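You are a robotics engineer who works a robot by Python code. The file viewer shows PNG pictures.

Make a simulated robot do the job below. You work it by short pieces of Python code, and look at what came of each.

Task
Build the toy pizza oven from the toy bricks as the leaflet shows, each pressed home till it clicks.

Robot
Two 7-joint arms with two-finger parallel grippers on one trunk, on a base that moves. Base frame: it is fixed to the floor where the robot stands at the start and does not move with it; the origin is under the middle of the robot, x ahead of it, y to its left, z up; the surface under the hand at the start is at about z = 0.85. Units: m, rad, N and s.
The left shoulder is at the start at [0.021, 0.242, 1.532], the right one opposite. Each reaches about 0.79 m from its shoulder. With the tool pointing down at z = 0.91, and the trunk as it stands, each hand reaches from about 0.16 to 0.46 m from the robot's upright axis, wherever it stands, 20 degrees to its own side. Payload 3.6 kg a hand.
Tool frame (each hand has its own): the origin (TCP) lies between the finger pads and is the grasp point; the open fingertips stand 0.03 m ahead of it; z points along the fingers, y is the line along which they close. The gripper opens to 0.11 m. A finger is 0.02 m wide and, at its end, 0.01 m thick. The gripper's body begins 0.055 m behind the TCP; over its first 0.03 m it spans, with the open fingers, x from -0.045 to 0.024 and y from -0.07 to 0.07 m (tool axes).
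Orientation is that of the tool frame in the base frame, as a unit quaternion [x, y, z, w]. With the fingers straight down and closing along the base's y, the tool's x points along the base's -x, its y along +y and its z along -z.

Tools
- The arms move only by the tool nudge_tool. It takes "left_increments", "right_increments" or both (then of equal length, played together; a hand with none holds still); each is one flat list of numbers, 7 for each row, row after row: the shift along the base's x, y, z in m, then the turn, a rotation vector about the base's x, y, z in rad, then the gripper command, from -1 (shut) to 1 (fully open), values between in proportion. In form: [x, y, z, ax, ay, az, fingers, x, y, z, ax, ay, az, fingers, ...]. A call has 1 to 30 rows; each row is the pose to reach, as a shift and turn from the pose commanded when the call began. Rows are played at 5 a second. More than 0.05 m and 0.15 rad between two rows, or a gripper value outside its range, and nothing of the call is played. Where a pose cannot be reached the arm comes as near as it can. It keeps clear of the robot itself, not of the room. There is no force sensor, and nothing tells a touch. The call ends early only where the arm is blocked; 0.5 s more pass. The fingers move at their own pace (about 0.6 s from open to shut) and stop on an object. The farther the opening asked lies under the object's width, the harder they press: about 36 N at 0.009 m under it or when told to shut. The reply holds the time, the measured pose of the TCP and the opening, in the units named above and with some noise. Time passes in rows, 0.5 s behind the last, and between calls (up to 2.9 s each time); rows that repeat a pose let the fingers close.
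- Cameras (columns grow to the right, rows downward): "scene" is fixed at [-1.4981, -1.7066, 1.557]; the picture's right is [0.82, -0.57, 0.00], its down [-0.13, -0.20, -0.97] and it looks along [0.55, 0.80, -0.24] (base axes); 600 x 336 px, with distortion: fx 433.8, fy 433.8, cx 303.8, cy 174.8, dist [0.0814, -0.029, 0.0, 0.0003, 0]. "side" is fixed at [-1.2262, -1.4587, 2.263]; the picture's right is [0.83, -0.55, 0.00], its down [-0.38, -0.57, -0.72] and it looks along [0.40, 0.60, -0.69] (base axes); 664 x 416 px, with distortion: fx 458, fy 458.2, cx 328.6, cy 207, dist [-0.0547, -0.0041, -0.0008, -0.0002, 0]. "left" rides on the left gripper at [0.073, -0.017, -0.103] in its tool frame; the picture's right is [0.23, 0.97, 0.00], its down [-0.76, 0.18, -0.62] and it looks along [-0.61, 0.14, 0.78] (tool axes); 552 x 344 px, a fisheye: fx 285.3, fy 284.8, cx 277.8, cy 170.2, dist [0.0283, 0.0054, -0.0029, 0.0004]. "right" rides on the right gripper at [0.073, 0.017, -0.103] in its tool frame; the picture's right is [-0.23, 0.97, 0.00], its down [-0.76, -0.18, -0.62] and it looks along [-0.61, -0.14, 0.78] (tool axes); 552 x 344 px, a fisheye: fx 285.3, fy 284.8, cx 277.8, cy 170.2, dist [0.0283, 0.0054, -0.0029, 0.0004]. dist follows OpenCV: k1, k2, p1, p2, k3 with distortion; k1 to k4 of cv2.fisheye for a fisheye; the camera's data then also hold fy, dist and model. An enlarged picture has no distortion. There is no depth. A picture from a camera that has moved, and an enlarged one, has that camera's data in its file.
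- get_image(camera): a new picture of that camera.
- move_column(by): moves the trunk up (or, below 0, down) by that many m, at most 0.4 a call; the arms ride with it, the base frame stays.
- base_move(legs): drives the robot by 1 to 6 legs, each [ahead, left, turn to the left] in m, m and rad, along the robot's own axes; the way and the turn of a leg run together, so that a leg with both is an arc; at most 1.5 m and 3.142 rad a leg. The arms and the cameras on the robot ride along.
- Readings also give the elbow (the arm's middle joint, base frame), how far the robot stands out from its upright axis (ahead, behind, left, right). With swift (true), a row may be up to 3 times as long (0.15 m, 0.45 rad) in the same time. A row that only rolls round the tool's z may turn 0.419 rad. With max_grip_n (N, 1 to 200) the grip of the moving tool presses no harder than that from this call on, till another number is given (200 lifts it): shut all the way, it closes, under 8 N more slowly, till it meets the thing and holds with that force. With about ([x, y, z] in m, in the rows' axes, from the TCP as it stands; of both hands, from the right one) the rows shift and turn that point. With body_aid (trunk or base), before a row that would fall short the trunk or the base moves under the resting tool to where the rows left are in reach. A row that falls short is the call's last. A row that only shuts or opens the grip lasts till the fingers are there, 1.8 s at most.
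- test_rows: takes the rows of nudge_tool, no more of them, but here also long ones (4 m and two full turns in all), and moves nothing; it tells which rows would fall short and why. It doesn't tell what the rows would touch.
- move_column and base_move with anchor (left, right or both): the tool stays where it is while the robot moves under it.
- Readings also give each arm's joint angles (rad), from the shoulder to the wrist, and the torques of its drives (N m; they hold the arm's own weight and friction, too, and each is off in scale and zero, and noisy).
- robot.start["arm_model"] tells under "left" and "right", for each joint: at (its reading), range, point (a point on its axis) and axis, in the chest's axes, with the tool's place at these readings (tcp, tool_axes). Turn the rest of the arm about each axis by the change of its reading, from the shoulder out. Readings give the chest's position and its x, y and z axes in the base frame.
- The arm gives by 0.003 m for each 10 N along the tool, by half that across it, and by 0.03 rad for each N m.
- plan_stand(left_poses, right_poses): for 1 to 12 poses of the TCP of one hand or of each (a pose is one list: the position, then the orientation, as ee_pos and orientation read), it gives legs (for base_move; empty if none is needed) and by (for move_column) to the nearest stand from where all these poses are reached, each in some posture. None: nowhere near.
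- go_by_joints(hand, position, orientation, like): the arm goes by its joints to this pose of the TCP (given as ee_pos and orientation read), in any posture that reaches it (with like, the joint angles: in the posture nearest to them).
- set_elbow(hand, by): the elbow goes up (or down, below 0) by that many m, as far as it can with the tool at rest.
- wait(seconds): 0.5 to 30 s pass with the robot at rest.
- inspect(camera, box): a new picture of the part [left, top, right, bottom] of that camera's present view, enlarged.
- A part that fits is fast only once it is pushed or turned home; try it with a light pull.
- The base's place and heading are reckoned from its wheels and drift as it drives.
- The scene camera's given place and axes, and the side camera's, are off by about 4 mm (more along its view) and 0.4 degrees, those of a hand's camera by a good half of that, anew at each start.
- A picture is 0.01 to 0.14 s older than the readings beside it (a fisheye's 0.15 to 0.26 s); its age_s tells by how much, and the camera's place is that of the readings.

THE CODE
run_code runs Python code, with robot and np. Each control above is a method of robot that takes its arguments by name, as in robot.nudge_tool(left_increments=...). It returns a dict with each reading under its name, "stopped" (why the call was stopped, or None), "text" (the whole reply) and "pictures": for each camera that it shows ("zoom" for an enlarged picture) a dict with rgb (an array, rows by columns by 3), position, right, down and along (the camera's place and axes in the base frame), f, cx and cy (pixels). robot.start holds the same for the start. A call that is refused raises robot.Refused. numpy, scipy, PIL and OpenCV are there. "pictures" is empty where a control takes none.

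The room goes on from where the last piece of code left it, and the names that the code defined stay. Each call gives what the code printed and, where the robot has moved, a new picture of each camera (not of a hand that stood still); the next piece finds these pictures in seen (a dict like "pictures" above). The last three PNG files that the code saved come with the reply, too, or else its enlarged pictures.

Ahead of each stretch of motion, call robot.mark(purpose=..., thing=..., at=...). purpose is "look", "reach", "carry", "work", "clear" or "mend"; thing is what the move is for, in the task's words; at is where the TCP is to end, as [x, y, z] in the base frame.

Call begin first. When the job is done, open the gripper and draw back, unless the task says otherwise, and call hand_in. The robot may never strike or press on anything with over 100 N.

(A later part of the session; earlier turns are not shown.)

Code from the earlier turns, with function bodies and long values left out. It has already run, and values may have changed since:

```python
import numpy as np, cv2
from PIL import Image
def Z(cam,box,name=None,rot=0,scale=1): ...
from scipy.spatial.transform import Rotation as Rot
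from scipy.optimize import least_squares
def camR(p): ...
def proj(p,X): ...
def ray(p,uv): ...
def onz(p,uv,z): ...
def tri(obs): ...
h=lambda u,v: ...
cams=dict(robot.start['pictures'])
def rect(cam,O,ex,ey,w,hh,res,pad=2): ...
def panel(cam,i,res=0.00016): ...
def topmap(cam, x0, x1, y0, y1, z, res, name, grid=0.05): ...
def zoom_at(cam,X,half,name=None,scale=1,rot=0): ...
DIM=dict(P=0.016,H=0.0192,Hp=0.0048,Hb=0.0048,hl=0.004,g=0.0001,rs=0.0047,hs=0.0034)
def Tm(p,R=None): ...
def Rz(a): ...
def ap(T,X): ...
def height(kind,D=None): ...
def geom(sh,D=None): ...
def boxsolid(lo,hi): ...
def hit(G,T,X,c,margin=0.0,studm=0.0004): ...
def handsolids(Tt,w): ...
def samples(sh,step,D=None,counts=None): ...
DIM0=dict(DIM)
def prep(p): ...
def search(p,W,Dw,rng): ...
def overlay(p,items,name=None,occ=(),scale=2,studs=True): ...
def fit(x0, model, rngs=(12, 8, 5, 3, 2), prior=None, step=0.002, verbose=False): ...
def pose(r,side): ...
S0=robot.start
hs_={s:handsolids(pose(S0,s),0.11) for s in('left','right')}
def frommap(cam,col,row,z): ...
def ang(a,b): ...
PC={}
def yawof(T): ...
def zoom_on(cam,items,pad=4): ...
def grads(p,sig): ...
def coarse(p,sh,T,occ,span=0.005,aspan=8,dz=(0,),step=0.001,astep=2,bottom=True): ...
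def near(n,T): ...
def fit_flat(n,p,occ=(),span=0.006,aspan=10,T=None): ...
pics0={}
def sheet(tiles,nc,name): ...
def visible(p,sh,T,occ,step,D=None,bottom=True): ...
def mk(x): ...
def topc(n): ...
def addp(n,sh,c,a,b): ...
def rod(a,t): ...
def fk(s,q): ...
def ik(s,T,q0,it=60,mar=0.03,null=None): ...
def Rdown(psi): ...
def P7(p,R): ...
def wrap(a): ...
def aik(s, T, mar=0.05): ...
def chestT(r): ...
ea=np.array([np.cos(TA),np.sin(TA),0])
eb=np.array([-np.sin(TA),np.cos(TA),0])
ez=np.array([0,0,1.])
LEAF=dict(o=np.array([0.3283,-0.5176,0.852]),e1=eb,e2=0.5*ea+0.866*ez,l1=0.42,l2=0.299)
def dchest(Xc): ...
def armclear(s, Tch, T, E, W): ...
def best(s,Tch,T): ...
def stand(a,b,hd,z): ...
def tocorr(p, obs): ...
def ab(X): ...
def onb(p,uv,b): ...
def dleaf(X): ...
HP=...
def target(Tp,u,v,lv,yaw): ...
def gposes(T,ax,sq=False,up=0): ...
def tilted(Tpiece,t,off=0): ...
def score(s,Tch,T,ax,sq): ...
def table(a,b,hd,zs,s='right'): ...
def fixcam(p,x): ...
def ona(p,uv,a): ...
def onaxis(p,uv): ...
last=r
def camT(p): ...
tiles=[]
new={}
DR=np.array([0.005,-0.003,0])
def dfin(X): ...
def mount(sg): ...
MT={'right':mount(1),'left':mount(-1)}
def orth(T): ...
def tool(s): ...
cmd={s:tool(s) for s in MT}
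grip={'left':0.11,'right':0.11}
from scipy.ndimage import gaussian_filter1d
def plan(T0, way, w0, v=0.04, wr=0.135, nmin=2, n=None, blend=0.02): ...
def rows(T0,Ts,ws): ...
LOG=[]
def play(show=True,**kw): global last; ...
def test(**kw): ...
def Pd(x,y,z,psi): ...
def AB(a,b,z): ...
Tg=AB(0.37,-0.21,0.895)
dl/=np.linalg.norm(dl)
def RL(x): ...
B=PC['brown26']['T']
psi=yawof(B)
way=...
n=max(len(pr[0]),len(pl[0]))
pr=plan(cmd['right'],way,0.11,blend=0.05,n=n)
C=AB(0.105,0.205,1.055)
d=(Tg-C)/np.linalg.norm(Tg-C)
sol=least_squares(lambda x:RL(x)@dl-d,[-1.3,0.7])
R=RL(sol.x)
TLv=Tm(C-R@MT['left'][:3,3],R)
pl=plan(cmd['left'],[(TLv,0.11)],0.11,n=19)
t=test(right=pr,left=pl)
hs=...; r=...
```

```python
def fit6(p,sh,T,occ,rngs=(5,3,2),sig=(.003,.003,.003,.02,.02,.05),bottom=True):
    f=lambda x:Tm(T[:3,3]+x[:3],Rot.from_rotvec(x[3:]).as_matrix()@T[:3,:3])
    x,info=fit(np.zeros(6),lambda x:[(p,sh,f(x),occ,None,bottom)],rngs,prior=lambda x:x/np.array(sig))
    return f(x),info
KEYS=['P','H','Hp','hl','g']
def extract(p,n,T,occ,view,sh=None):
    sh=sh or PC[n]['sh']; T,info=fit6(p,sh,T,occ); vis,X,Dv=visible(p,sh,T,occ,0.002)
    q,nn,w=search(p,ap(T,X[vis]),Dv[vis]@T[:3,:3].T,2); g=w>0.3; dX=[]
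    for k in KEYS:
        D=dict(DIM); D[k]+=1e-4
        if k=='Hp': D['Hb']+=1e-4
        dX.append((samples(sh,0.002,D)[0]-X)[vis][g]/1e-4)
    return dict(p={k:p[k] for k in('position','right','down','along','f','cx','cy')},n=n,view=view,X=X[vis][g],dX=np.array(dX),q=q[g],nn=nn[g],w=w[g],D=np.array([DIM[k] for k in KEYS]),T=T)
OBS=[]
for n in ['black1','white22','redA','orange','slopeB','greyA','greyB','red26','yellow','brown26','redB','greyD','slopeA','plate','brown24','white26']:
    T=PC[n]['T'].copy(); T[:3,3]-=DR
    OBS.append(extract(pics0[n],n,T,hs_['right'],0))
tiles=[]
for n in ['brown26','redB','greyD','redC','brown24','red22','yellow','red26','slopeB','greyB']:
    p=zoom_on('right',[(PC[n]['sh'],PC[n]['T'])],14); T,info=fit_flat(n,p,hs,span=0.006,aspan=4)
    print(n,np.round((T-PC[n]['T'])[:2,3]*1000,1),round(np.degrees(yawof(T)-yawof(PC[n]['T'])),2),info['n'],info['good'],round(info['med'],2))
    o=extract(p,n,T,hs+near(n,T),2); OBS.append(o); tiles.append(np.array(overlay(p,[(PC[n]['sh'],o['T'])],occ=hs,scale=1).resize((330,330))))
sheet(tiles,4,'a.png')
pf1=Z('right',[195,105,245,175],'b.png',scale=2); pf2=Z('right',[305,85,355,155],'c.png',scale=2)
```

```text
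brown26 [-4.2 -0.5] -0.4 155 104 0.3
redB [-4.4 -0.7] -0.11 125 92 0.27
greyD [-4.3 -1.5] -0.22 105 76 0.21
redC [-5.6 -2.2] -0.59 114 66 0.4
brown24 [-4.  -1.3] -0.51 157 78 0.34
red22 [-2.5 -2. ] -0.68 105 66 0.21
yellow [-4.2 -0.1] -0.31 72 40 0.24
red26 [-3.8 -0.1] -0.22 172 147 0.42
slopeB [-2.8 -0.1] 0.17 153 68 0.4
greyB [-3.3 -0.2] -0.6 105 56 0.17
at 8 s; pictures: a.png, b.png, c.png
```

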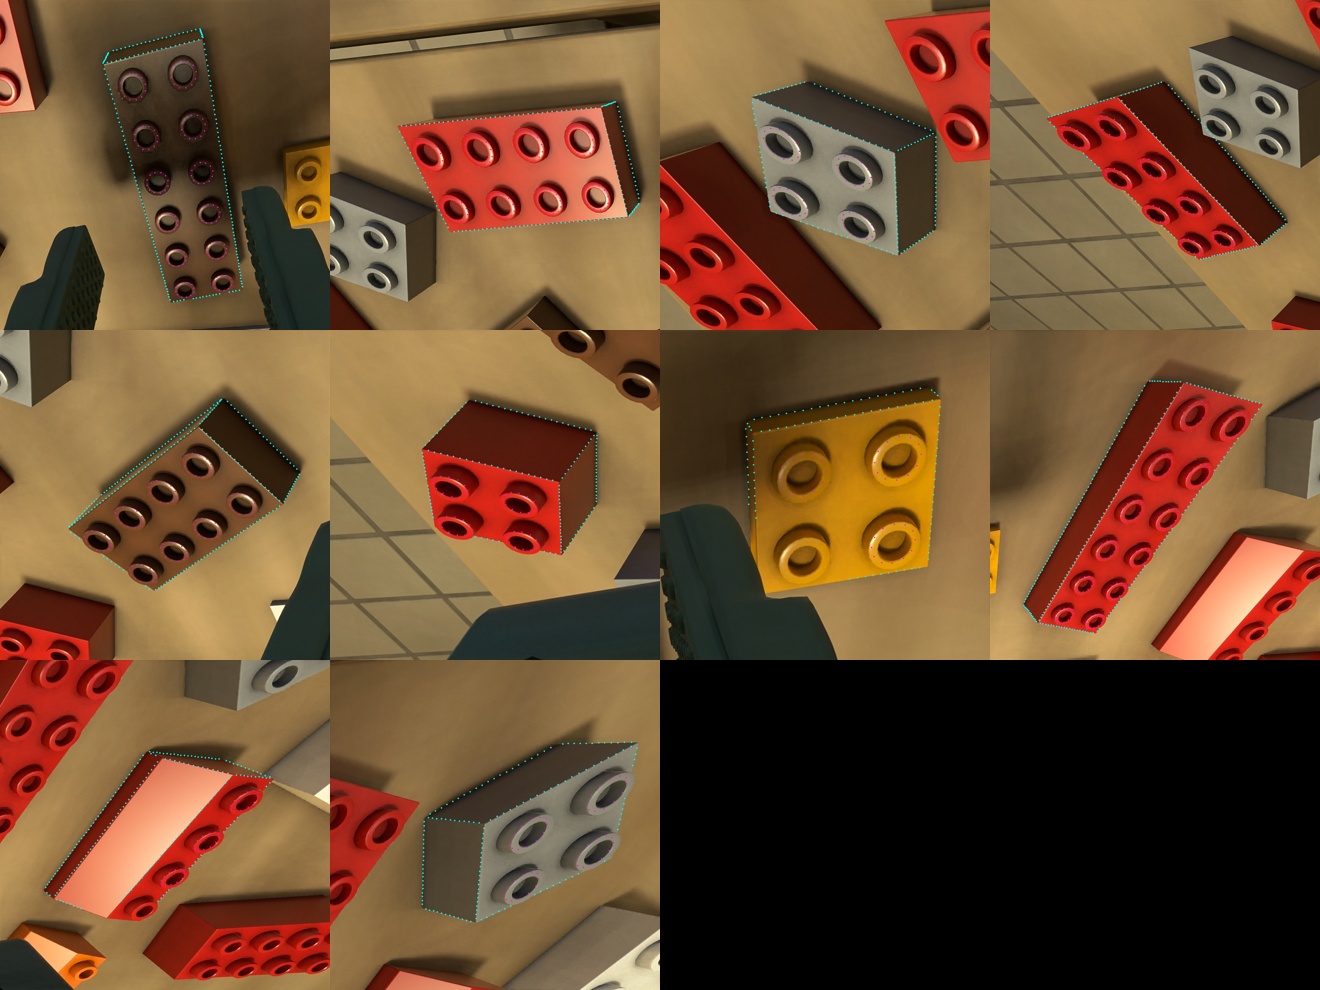

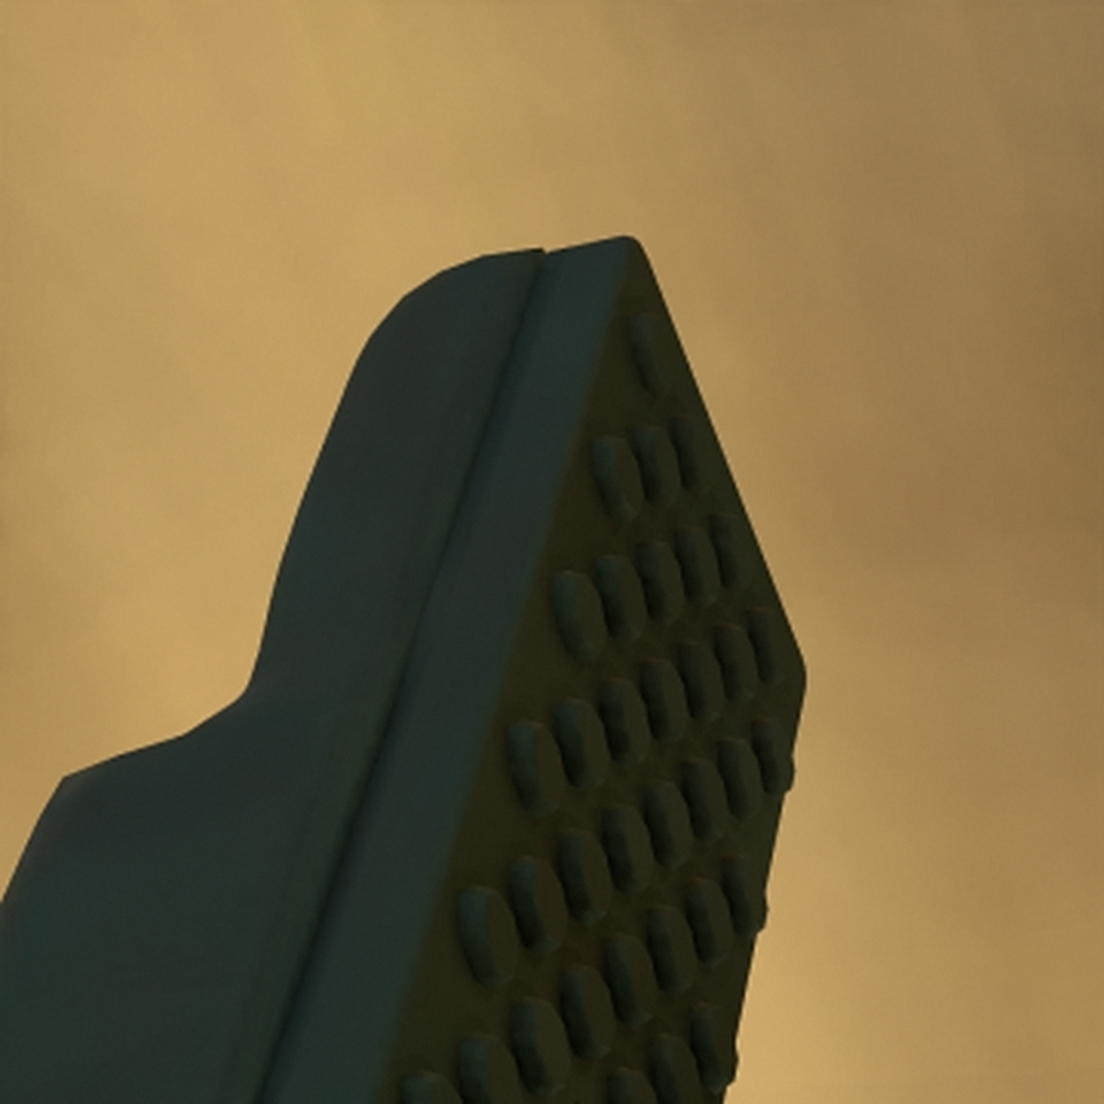

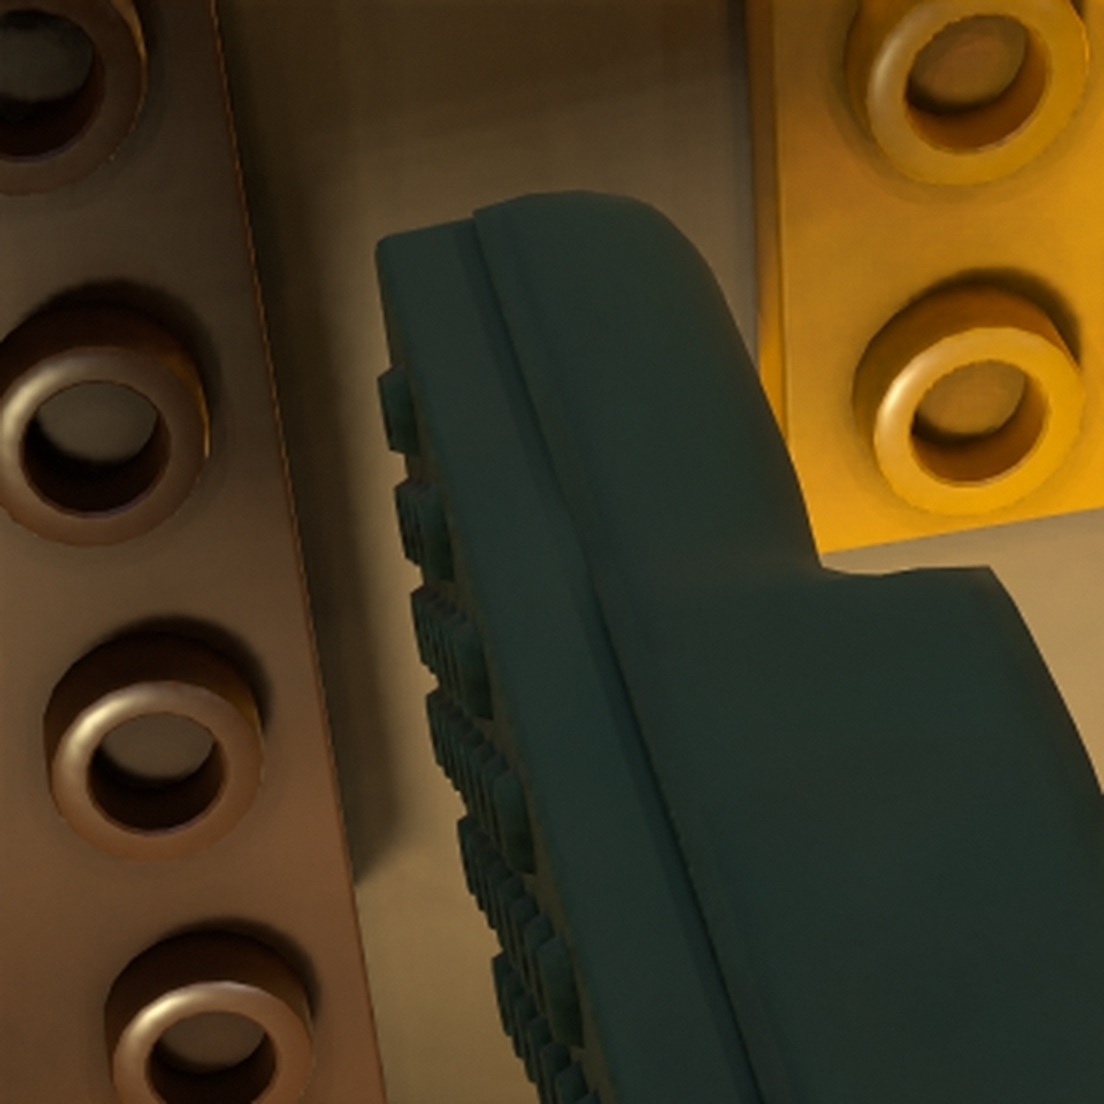

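```python
def intool(p,Tt):
    Ti=np.linalg.inv(Tt); q={k:p[k] for k in('f','cx','cy')}; q['position']=ap(Ti,p['position'])
    for k in('right','down','along'): q[k]=Ti[:3,:3]@p[k]
    return q
def ptool(p,s='right'): return intool(p,orth(camT(p))@np.linalg.inv(MT[s]))
FO=[(ptool(pf1),h(634,234),(1,-1),0.0482),(ptool(pf1),h(808,674),(-1,-1),0.0482),(ptool(pf2),h(374,238),(1,1),0.0482),(ptool(pics0['greyA']),np.array([53.5,349.5]),(1,1),0.1101)]
def fres(x): return np.concatenate([proj(p,[x[0]+sx*x[3],x[1]+sy*(w/2+x[4]),x[2]])-uv for p,uv,(sx,sy),w in FO])
s=least_squares(fres,[0,0,0.03,0.01,0.0005]); print('finger centre x,y, tip z, half width, pad recess',np.round(s.x*1000,2),np.round(s.fun,1))
nm=sorted({o['n'] for o in OBS}); 
def se3(x): return Tm(x[:3],Rot.from_rotvec(x[3:6]).as_matrix())
def campose(o,dm,drift,dv):
    Tc=orth(camT(o['p'])); Tt=Tc@np.linalg.inv(MT['right']); Tc=Tm(Tt[:3,3]+dv[:3],Rot.from_rotvec(dv[3:]).as_matrix()@Tt[:3,:3])@se3(dm)@MT['right']
    if o['view']==0: Tc=Tm([0.3+drift[0],-0.5+drift[1],0],Rz(drift[2]))@Tm([-0.3,0.5,0])@Tc
    return dict(position=Tc[:3,3],right=Tc[:3,0],down=Tc[:3,1],along=Tc[:3,2],f=o['p']['f'],cx=o['p']['cx'],cy=o['p']['cy'])
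def bres(x):
    D=x[:5]; zt=x[5]; dm=x[6:12]; dr=x[12:15]; dv={0:x[15:21],2:x[21:27]}; R=[]
    for o in OBS:
        a=x[27+3*nm.index(o['n']):][:3]; X=o['X']+np.tensordot(D-o['D'],o['dX'],1)
        r=((proj(campose(o,dm,dr,dv[o['view']]),ap(Tm([a[0],a[1],zt],Rz(a[2])),X))-o['q'])*o['nn']).sum(1)*o['w']
        R.append(np.sign(r)*0.5*np.sqrt(np.log1p((r/0.5)**2)))
    sv=np.array([.0004]*3+[.001]*3)
    return np.r_[np.concatenate(R),dm/np.array([.0015]*3+[.003]*3),dv[0]/sv,dv[2]/sv,(zt-0.85)/0.003]
x0=np.r_[[DIM[k] for k in KEYS],0.85,np.zeros(6),DR[:2],0,np.zeros(12),np.concatenate([[*PC[n]['T'][:2,3],yawof(PC[n]['T'])] for n in nm])]
s2=least_squares(bres,x0,x_scale='jac',max_nfev=40); x=s2.x; sd=np.sqrt(np.diag(np.linalg.inv(s2.jac.T@s2.jac)))
np.set_printoptions(suppress=True,linewidth=200)
print('dims',np.round(x[:5]*1000,3),np.round(sd[:5]*1000,3),'zt',x[5],sd[5]); print('mount',np.round(x[6:12]*1000,2),np.round(sd[6:12]*1000,2)); print('drift',np.round(x[12:15]*1000,2),'views',np.round(x[15:27]*1000,2),np.median(np.abs(s2.fun)))
```

```text
finger centre x,y, tip z, half width, pad recess [ 1.51 -1.21 28.76  9.68  0.66] [ 0.3 -0.2 -0.4  0.2 -0.  -0.2  0.1  0.3]
dims [16.042 18.941  6.095  6.781  0.316] [0.037 0.05  0.058 0.136 0.014] zt 0.8499354704252187 0.0014601348568908476
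mount [ 0.22 -0.17 -0.07 -3.71 -0.99 -0.05] [1.5  1.5  1.35 0.72 0.77 3.  ]
drift [ 0.96 -4.27 -5.84] views [-0.01 -0.   -0.01  0.06 -0.38  0.01  0.01 -0.01  0.01 -0.18  0.41 -0.  ] 0.1661552219209536
at 8 s; pictures: none, as the robot has not moved
```

```python
def bres2(x): return np.r_[bres(x),(ap(se3(x[6:12]),[0.00151,-0.00121,0.0289])-[0,0,0.03])/0.0001,(x[0]-0.016)/0.00002]
s2=least_squares(bres2,x,x_scale='jac',max_nfev=40); x=s2.x
print('dims',np.round(x[:5]*1000,3),'zt',x[5],'mount',np.round(x[6:12]*1000,2),'drift',np.round(x[12:15]*1000,2))
DM={'right':se3(x[6:12]),'left':np.eye(4)}; ZT=x[5]
DIM.update(P=0.016,H=x[1],Hp=x[2],Hb=x[2],hl=x[3],g=x[4]-5*(x[0]-0.016)*0,hs=0.0038)
Wd=Tm([0.3+x[12],-0.5+x[13],0],Rz(x[14]))@Tm([-0.3,0.5,0])
for n in PC:
    if n in nm: a=x[27+3*nm.index(n):][:3]; PC[n]['T']=Tm([a[0],a[1],ZT],Rz(a[2]))
    elif n in('black2','greyE'): PC[n]['T'][:3,3]+=[-0.002,-0.002,0]; PC[n]['T'][2,3]=ZT
    else: T=PC[n]['T'].copy(); T[:3,3]-=DR; T=Wd@T; T[2,3]=ZT; PC[n]['T']=T
LEAF['o']=ap(Wd,LEAF['o']-DR); DR=ap(Wd,[0.5,-0.5,0])-[0.5,-0.5,0]
def setcam(p,Tc):
    q={k:v for k,v in p.items() if k in('f','cx','cy','rgb','fy','dist','model')}; q.update(position=Tc[:3,3].copy(),right=Tc[:3,0].copy(),down=Tc[:3,1].copy(),along=Tc[:3,2].copy()); return q
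def corr(p,s): return setcam(p,orth(camT(p))@np.linalg.inv(MT[s])@DM[s]@MT[s])
def shot(s,X,pad=0.0):
    # enlarged, corrected picture that holds the points X
    raw=corr(cams[s],s); X=np.asarray(X).reshape(-1,3); uv=proj(raw,X); H,W=raw['rgb'].shape[:2]
    b=np.array([uv[:,0].min(),uv[:,1].min(),uv[:,0].max(),uv[:,1].max()])
    for k in range(5):
        e=3+pad+k*0.12*max(b[2]-b[0],b[3]-b[1]); bx=b+[-e,-e,e,e]
        bx=[np.clip(bx[0],0,W-12),np.clip(bx[1],0,H-12),np.clip(bx[2],12,W),np.clip(bx[3],12,H)]
        p=corr(Z(s,bx),s); u=proj(p,X)
        if u.min()>6 and u.max()<545: break
    return p
def corners(sh,T): return ap(T,np.array([e[0] for e in geom(sh)['E']]+[e[1] for e in geom(sh)['E']]))
def locate(n,span=0.004,aspan=4,name='a.png'):
    Tt=tool('right'); hs=handsolids(Tt,grip['right']); q=PC[n]
    p=shot('right',corners(q['sh'],q['T']),6); T,info=fit_flat(n,p,hs,span=span,aspan=aspan)
    T6,i6=fit6(p,q['sh'],T,hs+near(n,T))
    print(n,'at',np.round(T[:2,3],4),round(np.degrees(yawof(T)),2),'moved',np.round((T-q['T'])[:2,3]*1000,1),round(np.degrees(wrap(yawof(T)-yawof(q['T']))),2),'fit',info['n'],info['good'],round(info['med'],2),'| free',np.round((T6-T)[:3,3]*1000,2),np.round(Rot.from_matrix(T6[:3,:3]@T[:3,:3].T).as_rotvec()*1000,1),i6['good'],round(i6['med'],2))
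    q['T']=T
    if name: overlay(p,[(q['sh'],T)],name,hs,scale=1)
    return T
B=locate('brown26')
def go(way,s='right',hold=0,**kw):
    opt={k:kw.pop(k) for k in list(kw) if k in('max_grip_n','body_aid','show')}
    Ts,ws=plan(cmd[s],way,grip[s],**kw); return play(**{s:(Ts,ws)},**opt)
def comp(T,s='right',k=1.0):
    # command that should bring the tool to T, allowing for the present lag of the arm
    A=tool(s); return Tm(T[:3,3]+k*(cmd[s]-A)[:3,3],Rot.from_rotvec(k*Rot.from_matrix(cmd[s][:3,:3]@A[:3,:3].T).as_rotvec()).as_matrix()@T[:3,:3])
G=comp(Pd(*B[:2,3],ZT+0.007+0.03,yawof(B))); G1=G.copy(); G1[2,3]+=0.018
Ts,ws=plan(cmd['right'],[(G1,0.046),(G,0.044)],grip['right'],v=0.025,blend=0.01)
r=play(right=(Ts+[G],np.r_[ws,0.0]))
```

```text
dims [16.008 18.907  6.086  6.76   0.311] zt 0.8493260293337267 mount [-1.48  1.1   1.09 -3.68 -0.91 -0.03] drift [-1.09 -3.61 -5.81]
brown26 at [ 0.3734 -0.6246] -103.91 moved [-0.1 -0. ] -0.06 fit 152 96 0.25 | free [ 0.11 -0.11  0.27] [-12.5  -6.8  -1.7] 115 0.32
right t 9.7 pos [ 0.3732 -0.6243  0.8855] err mm [0.1 0.3 0.5] mrad [-4.4  3.2  1.6] w 0.0302 q [-0.475, 0.279, 0.726, 1.059, 0.942, -1.121, -1.239] tau [-3.83, 6.95, 2.72, 3.31, -0.09, -0.08, -0.02] elbow [ 0.352  -0.4643  1.2639] chest z 1.533
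at 10 s; pictures: scene, right, side, a.png
```

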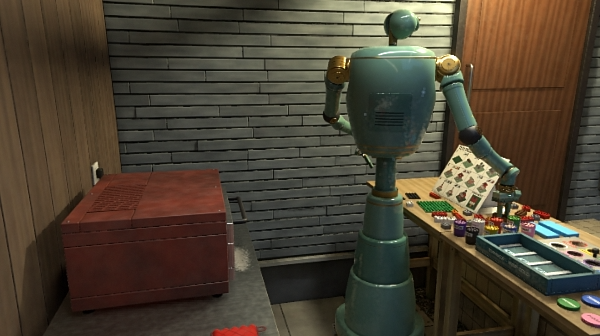

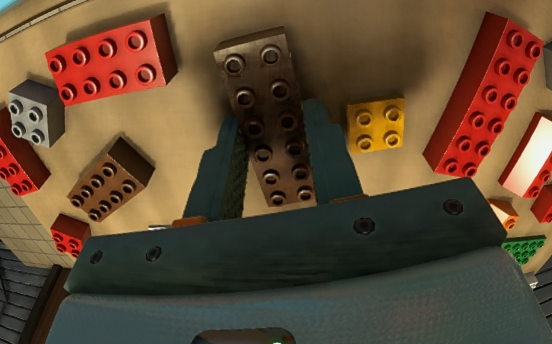

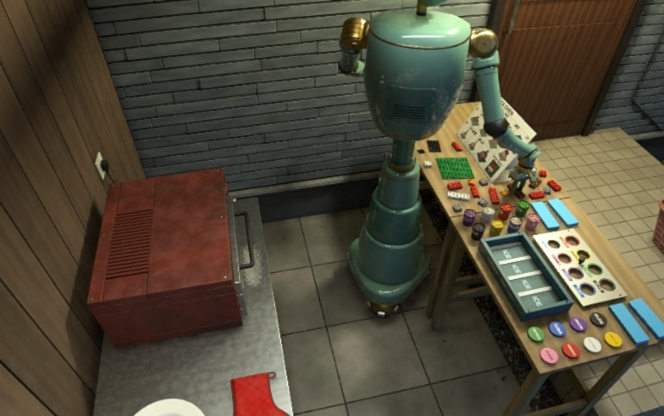

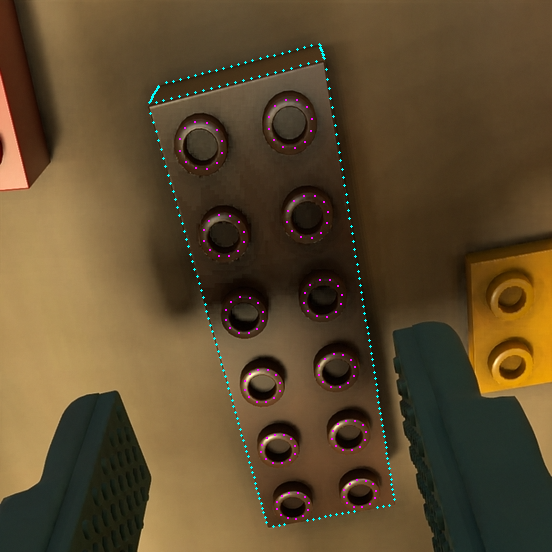

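```python
def hand_pts(w):
    P=[HP]
    for s in(1,-1):
        P.append(np.array([(x,s*(w/2+y),z) for x in(-.01,0,.01) for y in(0,.01) for z in(.03,.02,.006)]+[(x,s*(w/2+.016),z) for x in(-.011,.011) for z in(.006,-.02,-.05)]))
    return np.vstack(P)
def piece_pts(sh):
    a,b,H=sh[1]*.008-.0003,sh[2]*.008-.0003,height(sh[0])
    return np.array([(x,y,z) for x in np.linspace(-a,a,2*sh[1]+1) for y in np.linspace(-b,b,2*sh[2]+1) for z in(0,H)])
def dpiece(n,X):
    sh,T=PC[n]['sh'],PC[n]['T']; x=ap(np.linalg.inv(T),X); H=height(sh[0])
    def bx(a,b,hh):
        d=np.stack([np.abs(x[:,0])-a,np.abs(x[:,1])-b,x[:,2]-hh],1); return np.linalg.norm(np.maximum(d,0),axis=1)+np.minimum(d.max(1),0)
    return np.minimum(bx(sh[1]*.008,sh[2]*.008,H),bx(sh[1]*.008-.003,sh[2]*.008-.003,H+0.004))
CUPS=np.array([[0.270,-0.733],[0.191,-0.701],[0.118,-0.668],[0.038,-0.638],[0.245,-0.81],[0.165,-0.775]])
def check(Ts,ws,held=None,skip=(),arm=True,width=None):
    Tch=chestT(last); q=np.array(last['right_joint angles']); T0=cmd['right']; out={}; qs=[]
    def rec(k,v,i):
        if v<out.get(k,(9,0))[0]: out[k]=(v,i)
    for i,(T,w) in enumerate(zip(Ts,ws)):
        for f in(0.5,1):
            Tq=Tm(T0[:3,3]*(1-f)+T[:3,3]*f,Rot.from_rotvec(f*Rot.from_matrix(T[:3,:3]@T0[:3,:3].T).as_rotvec()).as_matrix()@T0[:3,:3])
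            X=hand_pts(width or max(w,0.0))
            if held: X=np.vstack([X,ap(INH,piece_pts(PC[held]['sh']))])
            X=ap(Tq,X); rec('leaflet',dleaf(X).min(),i)
            rec('cups',np.hypot(np.maximum(np.linalg.norm(X[:,None,:2]-CUPS,axis=2).min(1)-.028,0),np.maximum(X[:,2]-0.917,0)).min(),i)
            for n in PC:
                if n!=held and n not in skip and np.linalg.norm(PC[n]['T'][:2,3]-Tq[:2,3])<0.22: rec(n,dpiece(n,X).min(),i)
        T0=T
        if arm:
            q,ok=ik('right',np.linalg.inv(Tch)@T,q); P=fk('right',q)[1]; cl,cc=armclear('right',Tch,T,P[3][None],P[5]); rec('arm-leaf',cl[0],i); rec('arm-chest',cc[0],i); qs.append(q)
            if not ok: rec('IK',-1,i)
    print(len(Ts),'rows;',{k:(round(float(v*1000),1),i) for k,(v,i) in out.items() if v<0.012 or k in('leaflet','arm-leaf','arm-chest')},'q end',np.round(qs[-1],2) if qs else '')
    return out
def inhand(n,Tguess=None,sig=(.002,.002,.0005,.01,.01,.03),name='b.png',others=True):
    global INH
    Tt=tool('right'); hs=handsolids(Tt,last['right_gripper_width']+0.001); sh=PC[n]['sh']; T=Tt@INH if Tguess is None else Tguess
    X=corners(sh,T); xl=ap(np.linalg.inv(Tt),X); X=ap(Tt,np.column_stack([np.maximum(xl[:,0],-0.04),xl[:,1:]]))
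    p=shot('right',X,2); oc=hs+(near(n,T) if others else [])
    T,info=fit6(p,sh,T,oc,(8,5,3,2),sig); I=np.linalg.inv(Tt)@T
    print(n,'in hand',np.round(I[:3,3]*1000,2),'tilt',np.round(I[:2,2]*1000,1),'yaw',round(np.degrees((np.arctan2(I[1,0],I[0,0])+np.pi/4)%(np.pi/2)-np.pi/4),2),'fit',info['n'],info['good'],round(info['med'],2),'sd',np.round(info['sd']*1000,2))
    INH=I; PC[n]['T']=T
    if name: overlay(p,[(sh,T)],name,hs,scale=2)
    return p
pih=inhand('brown26',PC['brown26']['T'])
def level(lv): return 0.0064+lv[0]*0.0192+lv[1]*0.0064
def target(Tp,u,v,lv,yaw): return Tp@Tm([(u-5)*0.016,(v-5)*0.016,level(lv)],Rz(np.radians(yaw)))
def up(T,dz): T=T.copy(); T[2,3]+=dz; return T
Tg=target(PC['plate']['T'],4,5,(0,0),0); Gt=Tg@np.linalg.inv(INH); print(np.degrees(yawof(Gt)),np.degrees(yawof(cmd['right'])))
psi=yawof(Gt); z=cmd['right'][2,3]
way=[(up(cmd['right'],0.045),0),(Tm(AB(0.43,-0.42,z+0.055),Rdown(psi+0.15)),0),(up(Gt,0.04),0),(up(Gt,0.012),0)]
pr=plan(cmd['right'],way,0,blend=0.035); check(*pr,held='brown26',width=0.031); test(right=pr);
```

```text
brown26 in hand [ 0.18 -0.09 35.96] tilt [-7.1 12. ] yaw 0.1 fit 99 82 0.26 sd [0.07 0.03 0.13 1.63 3.15 0.62]
-121.92204036200674 -104.12015480467664
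13 rows; {'leaflet': (14.9, 3), 'arm-leaf': (15.0, 3), 'arm-chest': (-49.3, 11), 'plate': (8.3, 12)} q end [-0.39 -0.35  0.46  1.61  0.25 -1.31 -0.36]
every row is in reach
at 10 s; pictures: scene, side, b.png
```

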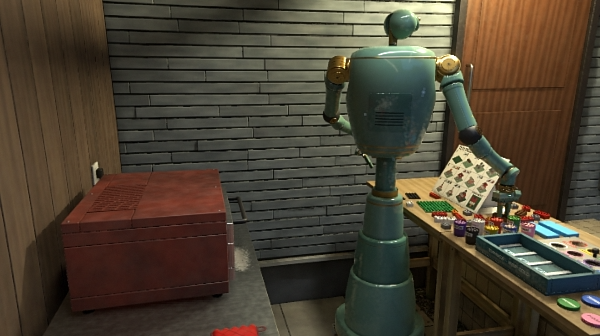

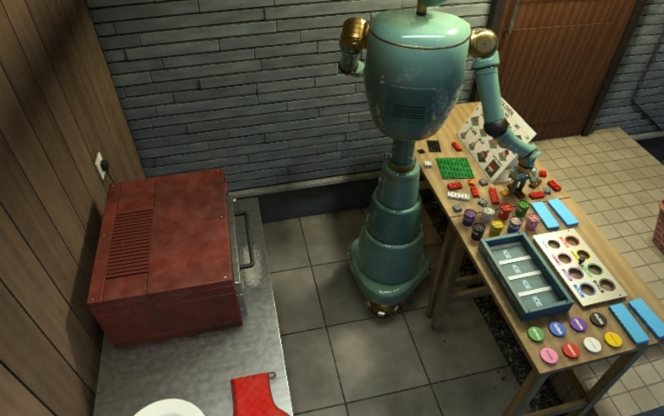

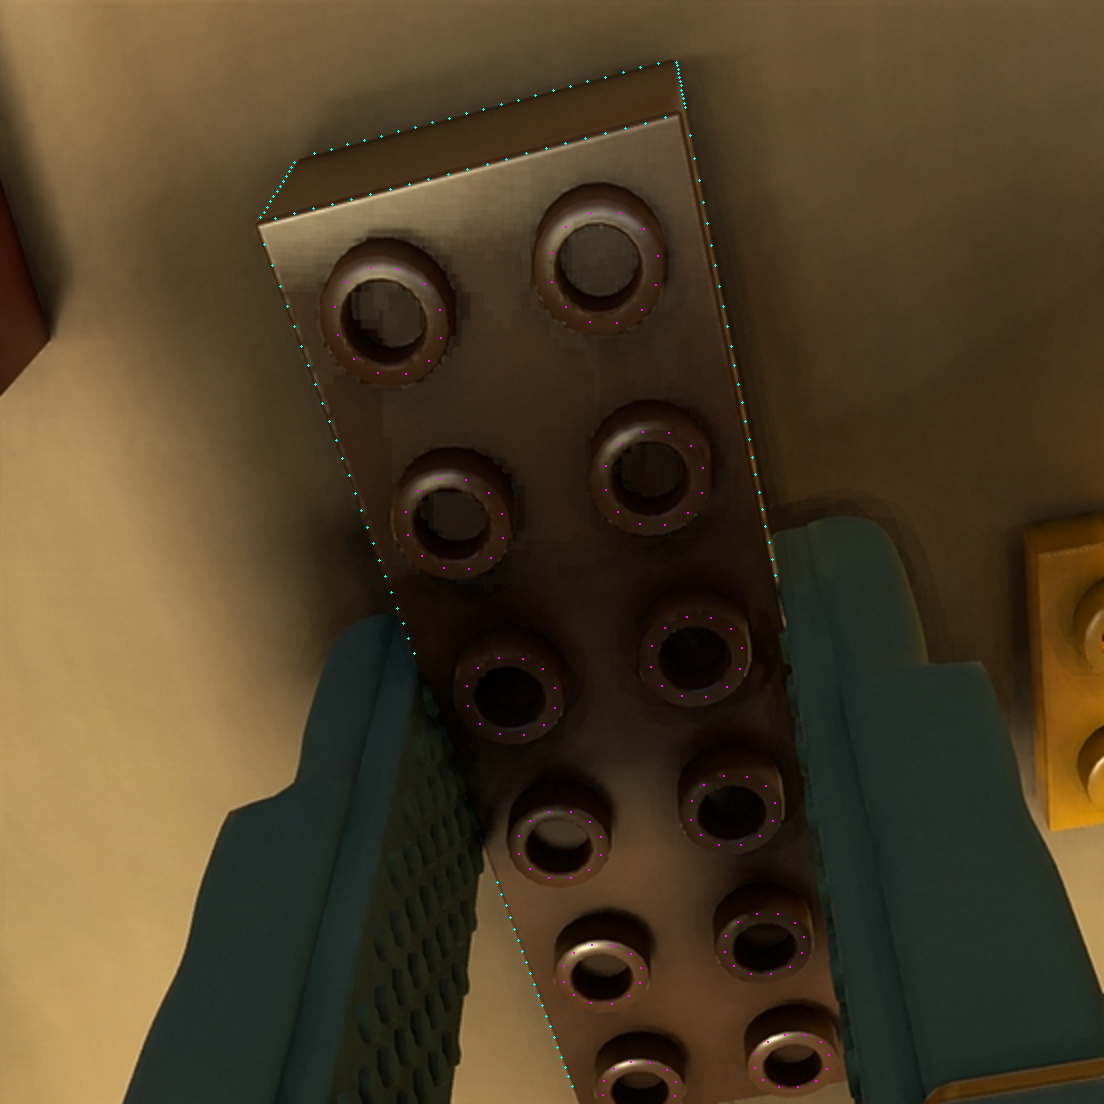

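```python
DIM.update(ri=0.0029,hi=0.0036); DIM0.update(ri=0.0029,hi=0.0036)
samples_e=samples; _sc={}
def samples(sh,step,D=None,counts=None):
    key=(sh,step,tuple((D or DIM).values()))
    if key in _sc: return _sc[key]
    X,Dv,F,G=samples_e(sh,step,D); D=D or DIM; m=12 if step<0.0025 else 6
    an=(np.arange(m)+.5)*2*np.pi/m; c=np.stack([np.cos(an),np.sin(an),0*an],1); t=np.stack([-np.sin(an),np.cos(an),0*an],1)
    Xs=(G['S'][:,None]+c*D['ri']+[0,0,D['hi']]).reshape(-1,3)
    o=(np.vstack([X,Xs]),np.vstack([Dv,np.tile(t,(len(G['S']),1))]),np.vstack([F,np.full((len(Xs),2),2)]),G); _sc[key]=o; return o
def hit(G,T,X,c,margin=0.0,studm=0.0004):
    Ti=np.linalg.inv(T); x=ap(Ti,X); cc=ap(Ti,c); v=cc-x; L=np.linalg.norm(v,axis=1); v=v/L[:,None]
    num=G['d']+margin-x@G['N'].T; den=v@G['N'].T
    with np.errstate(divide='ignore',invalid='ignore'): t=num/den
    t0=np.where(den<0,t,-1e9).max(1); t1=np.where(den>0,t,1e9).min(1)
    h=(np.minimum(t1,L)>np.maximum(t0,0)+1e-5)
    if len(G['S']):
        z0=G['S'][0,2]; low=x[:,2]<z0+0.002
        for zz in (z0+0.0005,z0+DIM['hs']/2,z0+DIM['hs']+0.0003):
            tt=(zz-x[:,2])/v[:,2]; q=x[:,:2]+v[:,:2]*tt[:,None]
            dm=np.linalg.norm(q[:,None]-G['S'][None,:,:2],axis=2).min(1)
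            h|=(tt>1e-4)&(dm<DIM['rs']+studm)&low
    return h
def rimfit(p,sh,T,occ):
    def mk(x):
        D=dict(DIM); D['ri']=x[6]; D['hi']=x[7]
        return [(p,sh,Tm(T[:3,3]+x[:3],Rot.from_rotvec(x[3:6]).as_matrix()@T[:3,:3]),occ,D,True)]
    x,info=fit(np.r_[np.zeros(6),DIM['ri'],DIM['hi']],mk,(4,3,2,2),prior=lambda x:x[:6]/[.002,.002,.002,.002,.002,.02]); print(sh,np.round(x*1000,2),info['n'],info['good'],round(info['med'],2)); return x
hs=handsolids(tool('right'),0.031); Tb=PC['brown26']['T']; Tb=Tm([*Tb[:2,3],ZT],Rz(yawof(Tb)))
xs=[rimfit(pih,PC['brown26']['sh'],Tb,hs)]
for n in('yellow','redB','red26','greyD'):
    p=shot('right',corners(PC[n]['sh'],PC[n]['T']),4); xs.append(rimfit(p,PC[n]['sh'],PC[n]['T'],hs+near(n,PC[n]['T'])))
```

```text
('b', 6, 2) [-0.06  0.12 -0.04  0.36  0.19  3.16  2.98  4.3 ] 231 160 0.2
('p', 2, 2) [ 0.14 -0.37  0.7   0.03  0.17 -0.33  2.94  4.37] 112 66 0.15
('b', 4, 2) [-0.1   0.18  0.15  0.22  1.24 -0.94  2.97  4.02] 213 178 0.15
('b', 6, 2) [0.03 0.22 0.08 0.51 1.82 1.56 2.91 4.19] 272 253 0.09
('b', 2, 2) [ 0.07  0.26 -0.08  0.33 -0.54  0.85  2.91  4.21] 142 107 0.16
at 10 s; pictures: 113_zoom.png, 114_zoom.png, 115_zoom.png
```

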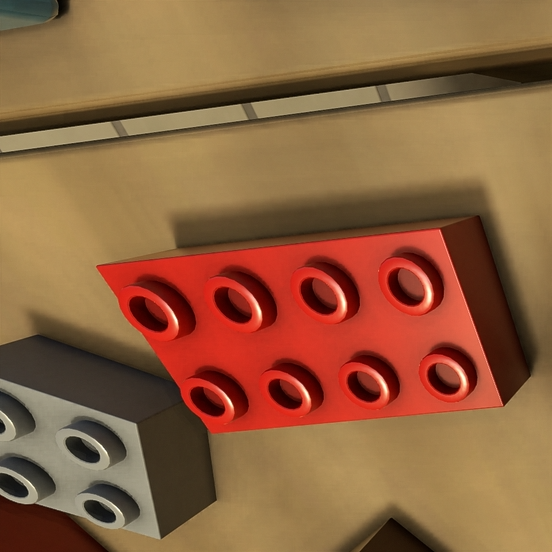

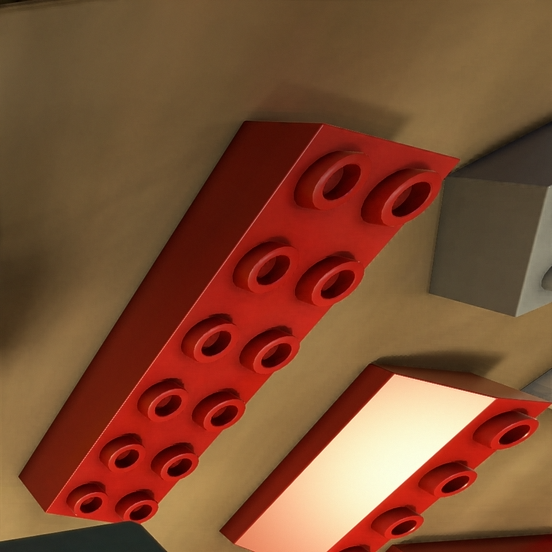

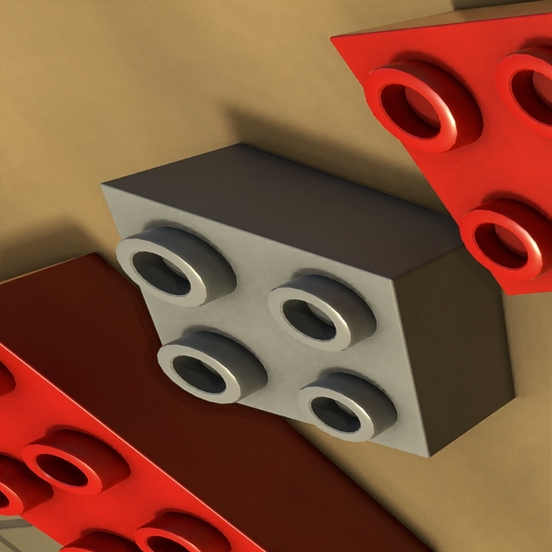

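```python
DIM.update(ri=0.00294,hi=0.0042,hs=0.0042)
def dpiece(n,X):
    sh,T=PC[n]['sh'],PC[n]['T']; x=ap(np.linalg.inv(T),X); H=height(sh[0])+0.0003
    def bx(a,b,hh):
        d=np.stack([np.abs(x[:,0])-a,np.abs(x[:,1])-b,x[:,2]-hh],1); return np.linalg.norm(np.maximum(d,0),axis=1)+np.minimum(d.max(1),0)
    return np.minimum(bx(sh[1]*.008,sh[2]*.008,H),bx(sh[1]*.008-.003,sh[2]*.008-.003,H+0.004))
pih=inhand('brown26',Tb,sig=(.002,.002,.0003,.002,.002,.02),name=None)
Gt=Tg@np.linalg.inv(INH)
way=[(up(cmd['right'],0.045),0),(Tm(AB(0.42,-0.445,z+0.055),Rdown(psi+0.15)),0),(up(Gt,0.04),0),(up(Gt,0.012),0)]
pr=plan(cmd['right'],way,0,blend=0.035); o=check(*pr,held='brown26',width=0.031)
robot.mark(purpose='carry',thing='brown 2x6 brick',at=[float(v) for v in Gt[:3,3]])
r=play(right=pr)
PLACED=[]  # name, pose on the plate
def assembly(Tp): return [(PC['plate']['sh'],Tp)]+[(PC[n]['sh'],Tp@L) for n,L in PLACED]
def fit_asm(pics,occ,Tp,sig=(.003,.003,.001,.003,.003,.02),rngs=(8,5,3,2),extra=None):
    f=lambda x:Tm(Tp[:3,3]+x[:3],Rot.from_rotvec(x[3:]).as_matrix()@Tp[:3,:3])
    it=assembly(Tp); ocs=[list(occ)+[(dict(geom(s2),m=-0.00005),T2) for j,(s2,T2) in enumerate(it) if j!=i] for i in range(len(it))]
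    def mk(x): return [(p,sh,T,ocs[i],None,False) for p in pics for i,(sh,T) in enumerate(assembly(f(x)))]
    x,info=fit(np.zeros(6),mk,rngs,prior=lambda x:x/np.array(sig),step=0.0024); return f(x),info
Tt=tool('right'); pih=inhand('brown26',sig=(.001,.001,.001,.004,.004,.01),name=None)
oc=handsolids(Tt,0.031)+[(dict(geom(PC['brown26']['sh']),m=0.0005),PC['brown26']['T'])]
pw=shot('right',ap(PC['plate']['T'],[[x,y,0.006] for x in(-.04,.07) for y in(-.07,.07)]))
Tp=coarse(pw,PC['plate']['sh'],PC['plate']['T'],oc,0.004,2,astep=1,bottom=False)
Tp,info=fit_asm([pw,pih],oc,Tp); print(np.round((Tp-PC['plate']['T'])[:3,3]*1000,2),np.round(Rot.from_matrix(Tp[:3,:3]@PC['plate']['T'][:3,:3].T).as_rotvec()*1000,1),info)
overlay(pw,assembly(Tp)+[(PC['brown26']['sh'],PC['brown26']['T'])],'a.png',handsolids(Tt,0.031))
E=np.linalg.inv(target(Tp,4,5,(0,0),0))@PC['brown26']['T']; print(np.round(E[:3,3]*1000,2),np.round(Rot.from_matrix(E[:3,:3]).as_rotvec()*1000,1))
```

```text
brown26 in hand [ 0.1   0.02 36.05] tilt [2.3 1.6] yaw -0.05 fit 231 153 0.22 sd [0.03 0.02 0.05 0.71 0.88 0.42]
14 rows; {'leaflet': (25.5, 2), 'arm-leaf': (25.5, 2), 'arm-chest': (-49.1, 12), 'plate': (8.0, 13)} q end [-0.39 -0.35  0.44  1.61  0.23 -1.31 -0.34]
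right t 13.0 pos [ 0.2704 -0.3235  0.9035] err mm [-1.6 -1.1 -0.3] mrad [4.9 1.6 1. ] w 0.0302 q [-0.471, -0.087, 0.15, 1.613, 0.372, -1.333, -0.019] tau [-1.13, 0.01, 0.21, 5.35, -0.02, -0.16, -0.05] elbow [ 0.2381 -0.4102  1.2461] chest z 1.5325
brown26 in hand [ 0.16  0.35 38.61] tilt [4.1 2.1] yaw 0.15 fit 240 95 0.26 sd [0.04 0.03 0.11 1.47 1.62 0.59]
[-0.8   0.69 -0.47] [ 2.3 -0.2  0.3] {'n': 1166, 'good': 903, 'med': 0.20903080693328582, 'sd': array([0.00001051, 0.0000096 , 0.00002154, 0.00044124, 0.00041176, 0.00015648])}
[ 1.87 -0.26  9.59] [-2.4  3.1 -2.8]
at 13 s; pictures: scene, right, side, a.png
```

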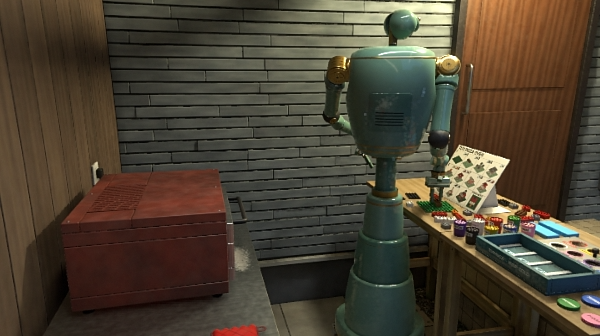

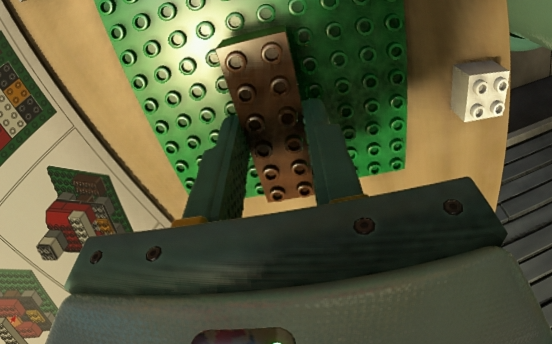

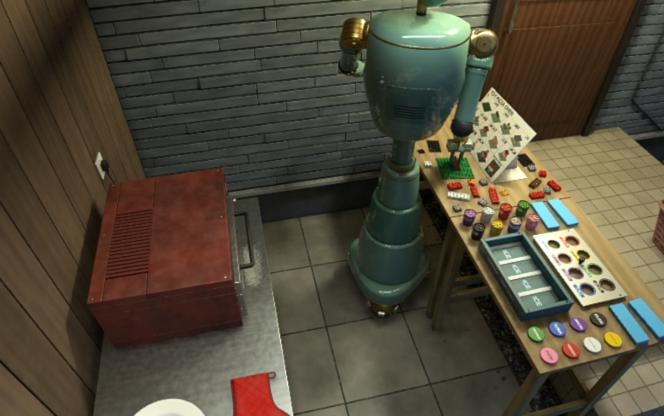

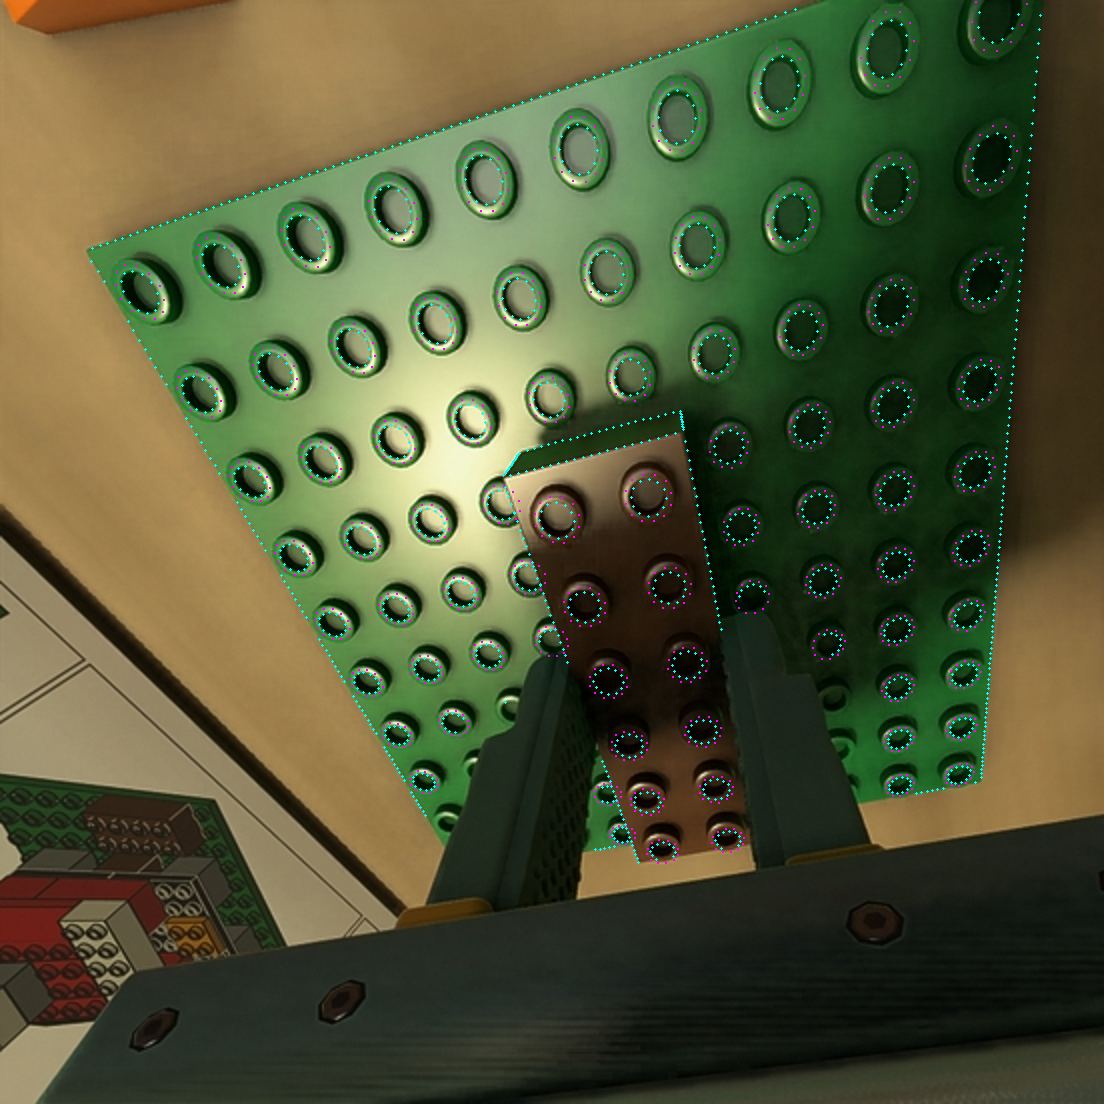

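```python
for k in range(2): pih=inhand('brown26',sig=(.004,.002,.004,.05,.05,.02),name='a.png')
cams['left']=robot.get_image(camera='left')['pictures']['left']
def leftview(name='b.png',half=0.06,c=None,scale=2):
    cams['left']=robot.get_image(camera='left')['pictures']['left']
    c=PC['plate']['T'][:3,3]+[0,0,0.03] if c is None else c
    p=shot('left',c+np.array([(x,y,z) for x in(-half,half) for y in(-half,half) for z in(-.02,.02)])@PC['plate']['T'][:3,:3].T)
    if name: Image.fromarray(p['rgb']).resize((552*scale,552*scale),Image.BICUBIC).rotate(180).save(name)
    return p
pl_=leftview()
```

```text
brown26 in hand [-0.11 -0.03 40.38] tilt [6.9 0.1] yaw 0.35 fit 244 158 0.25 sd [0.05 0.03 0.05 1.27 1.78 0.49]
brown26 in hand [-0.13 -0.02 40.35] tilt [6.6 0.8] yaw 0.28 fit 239 139 0.27 sd [0.05 0.03 0.05 1.32 2.07 0.54]
at 13 s; pictures: a.png, b.png
```

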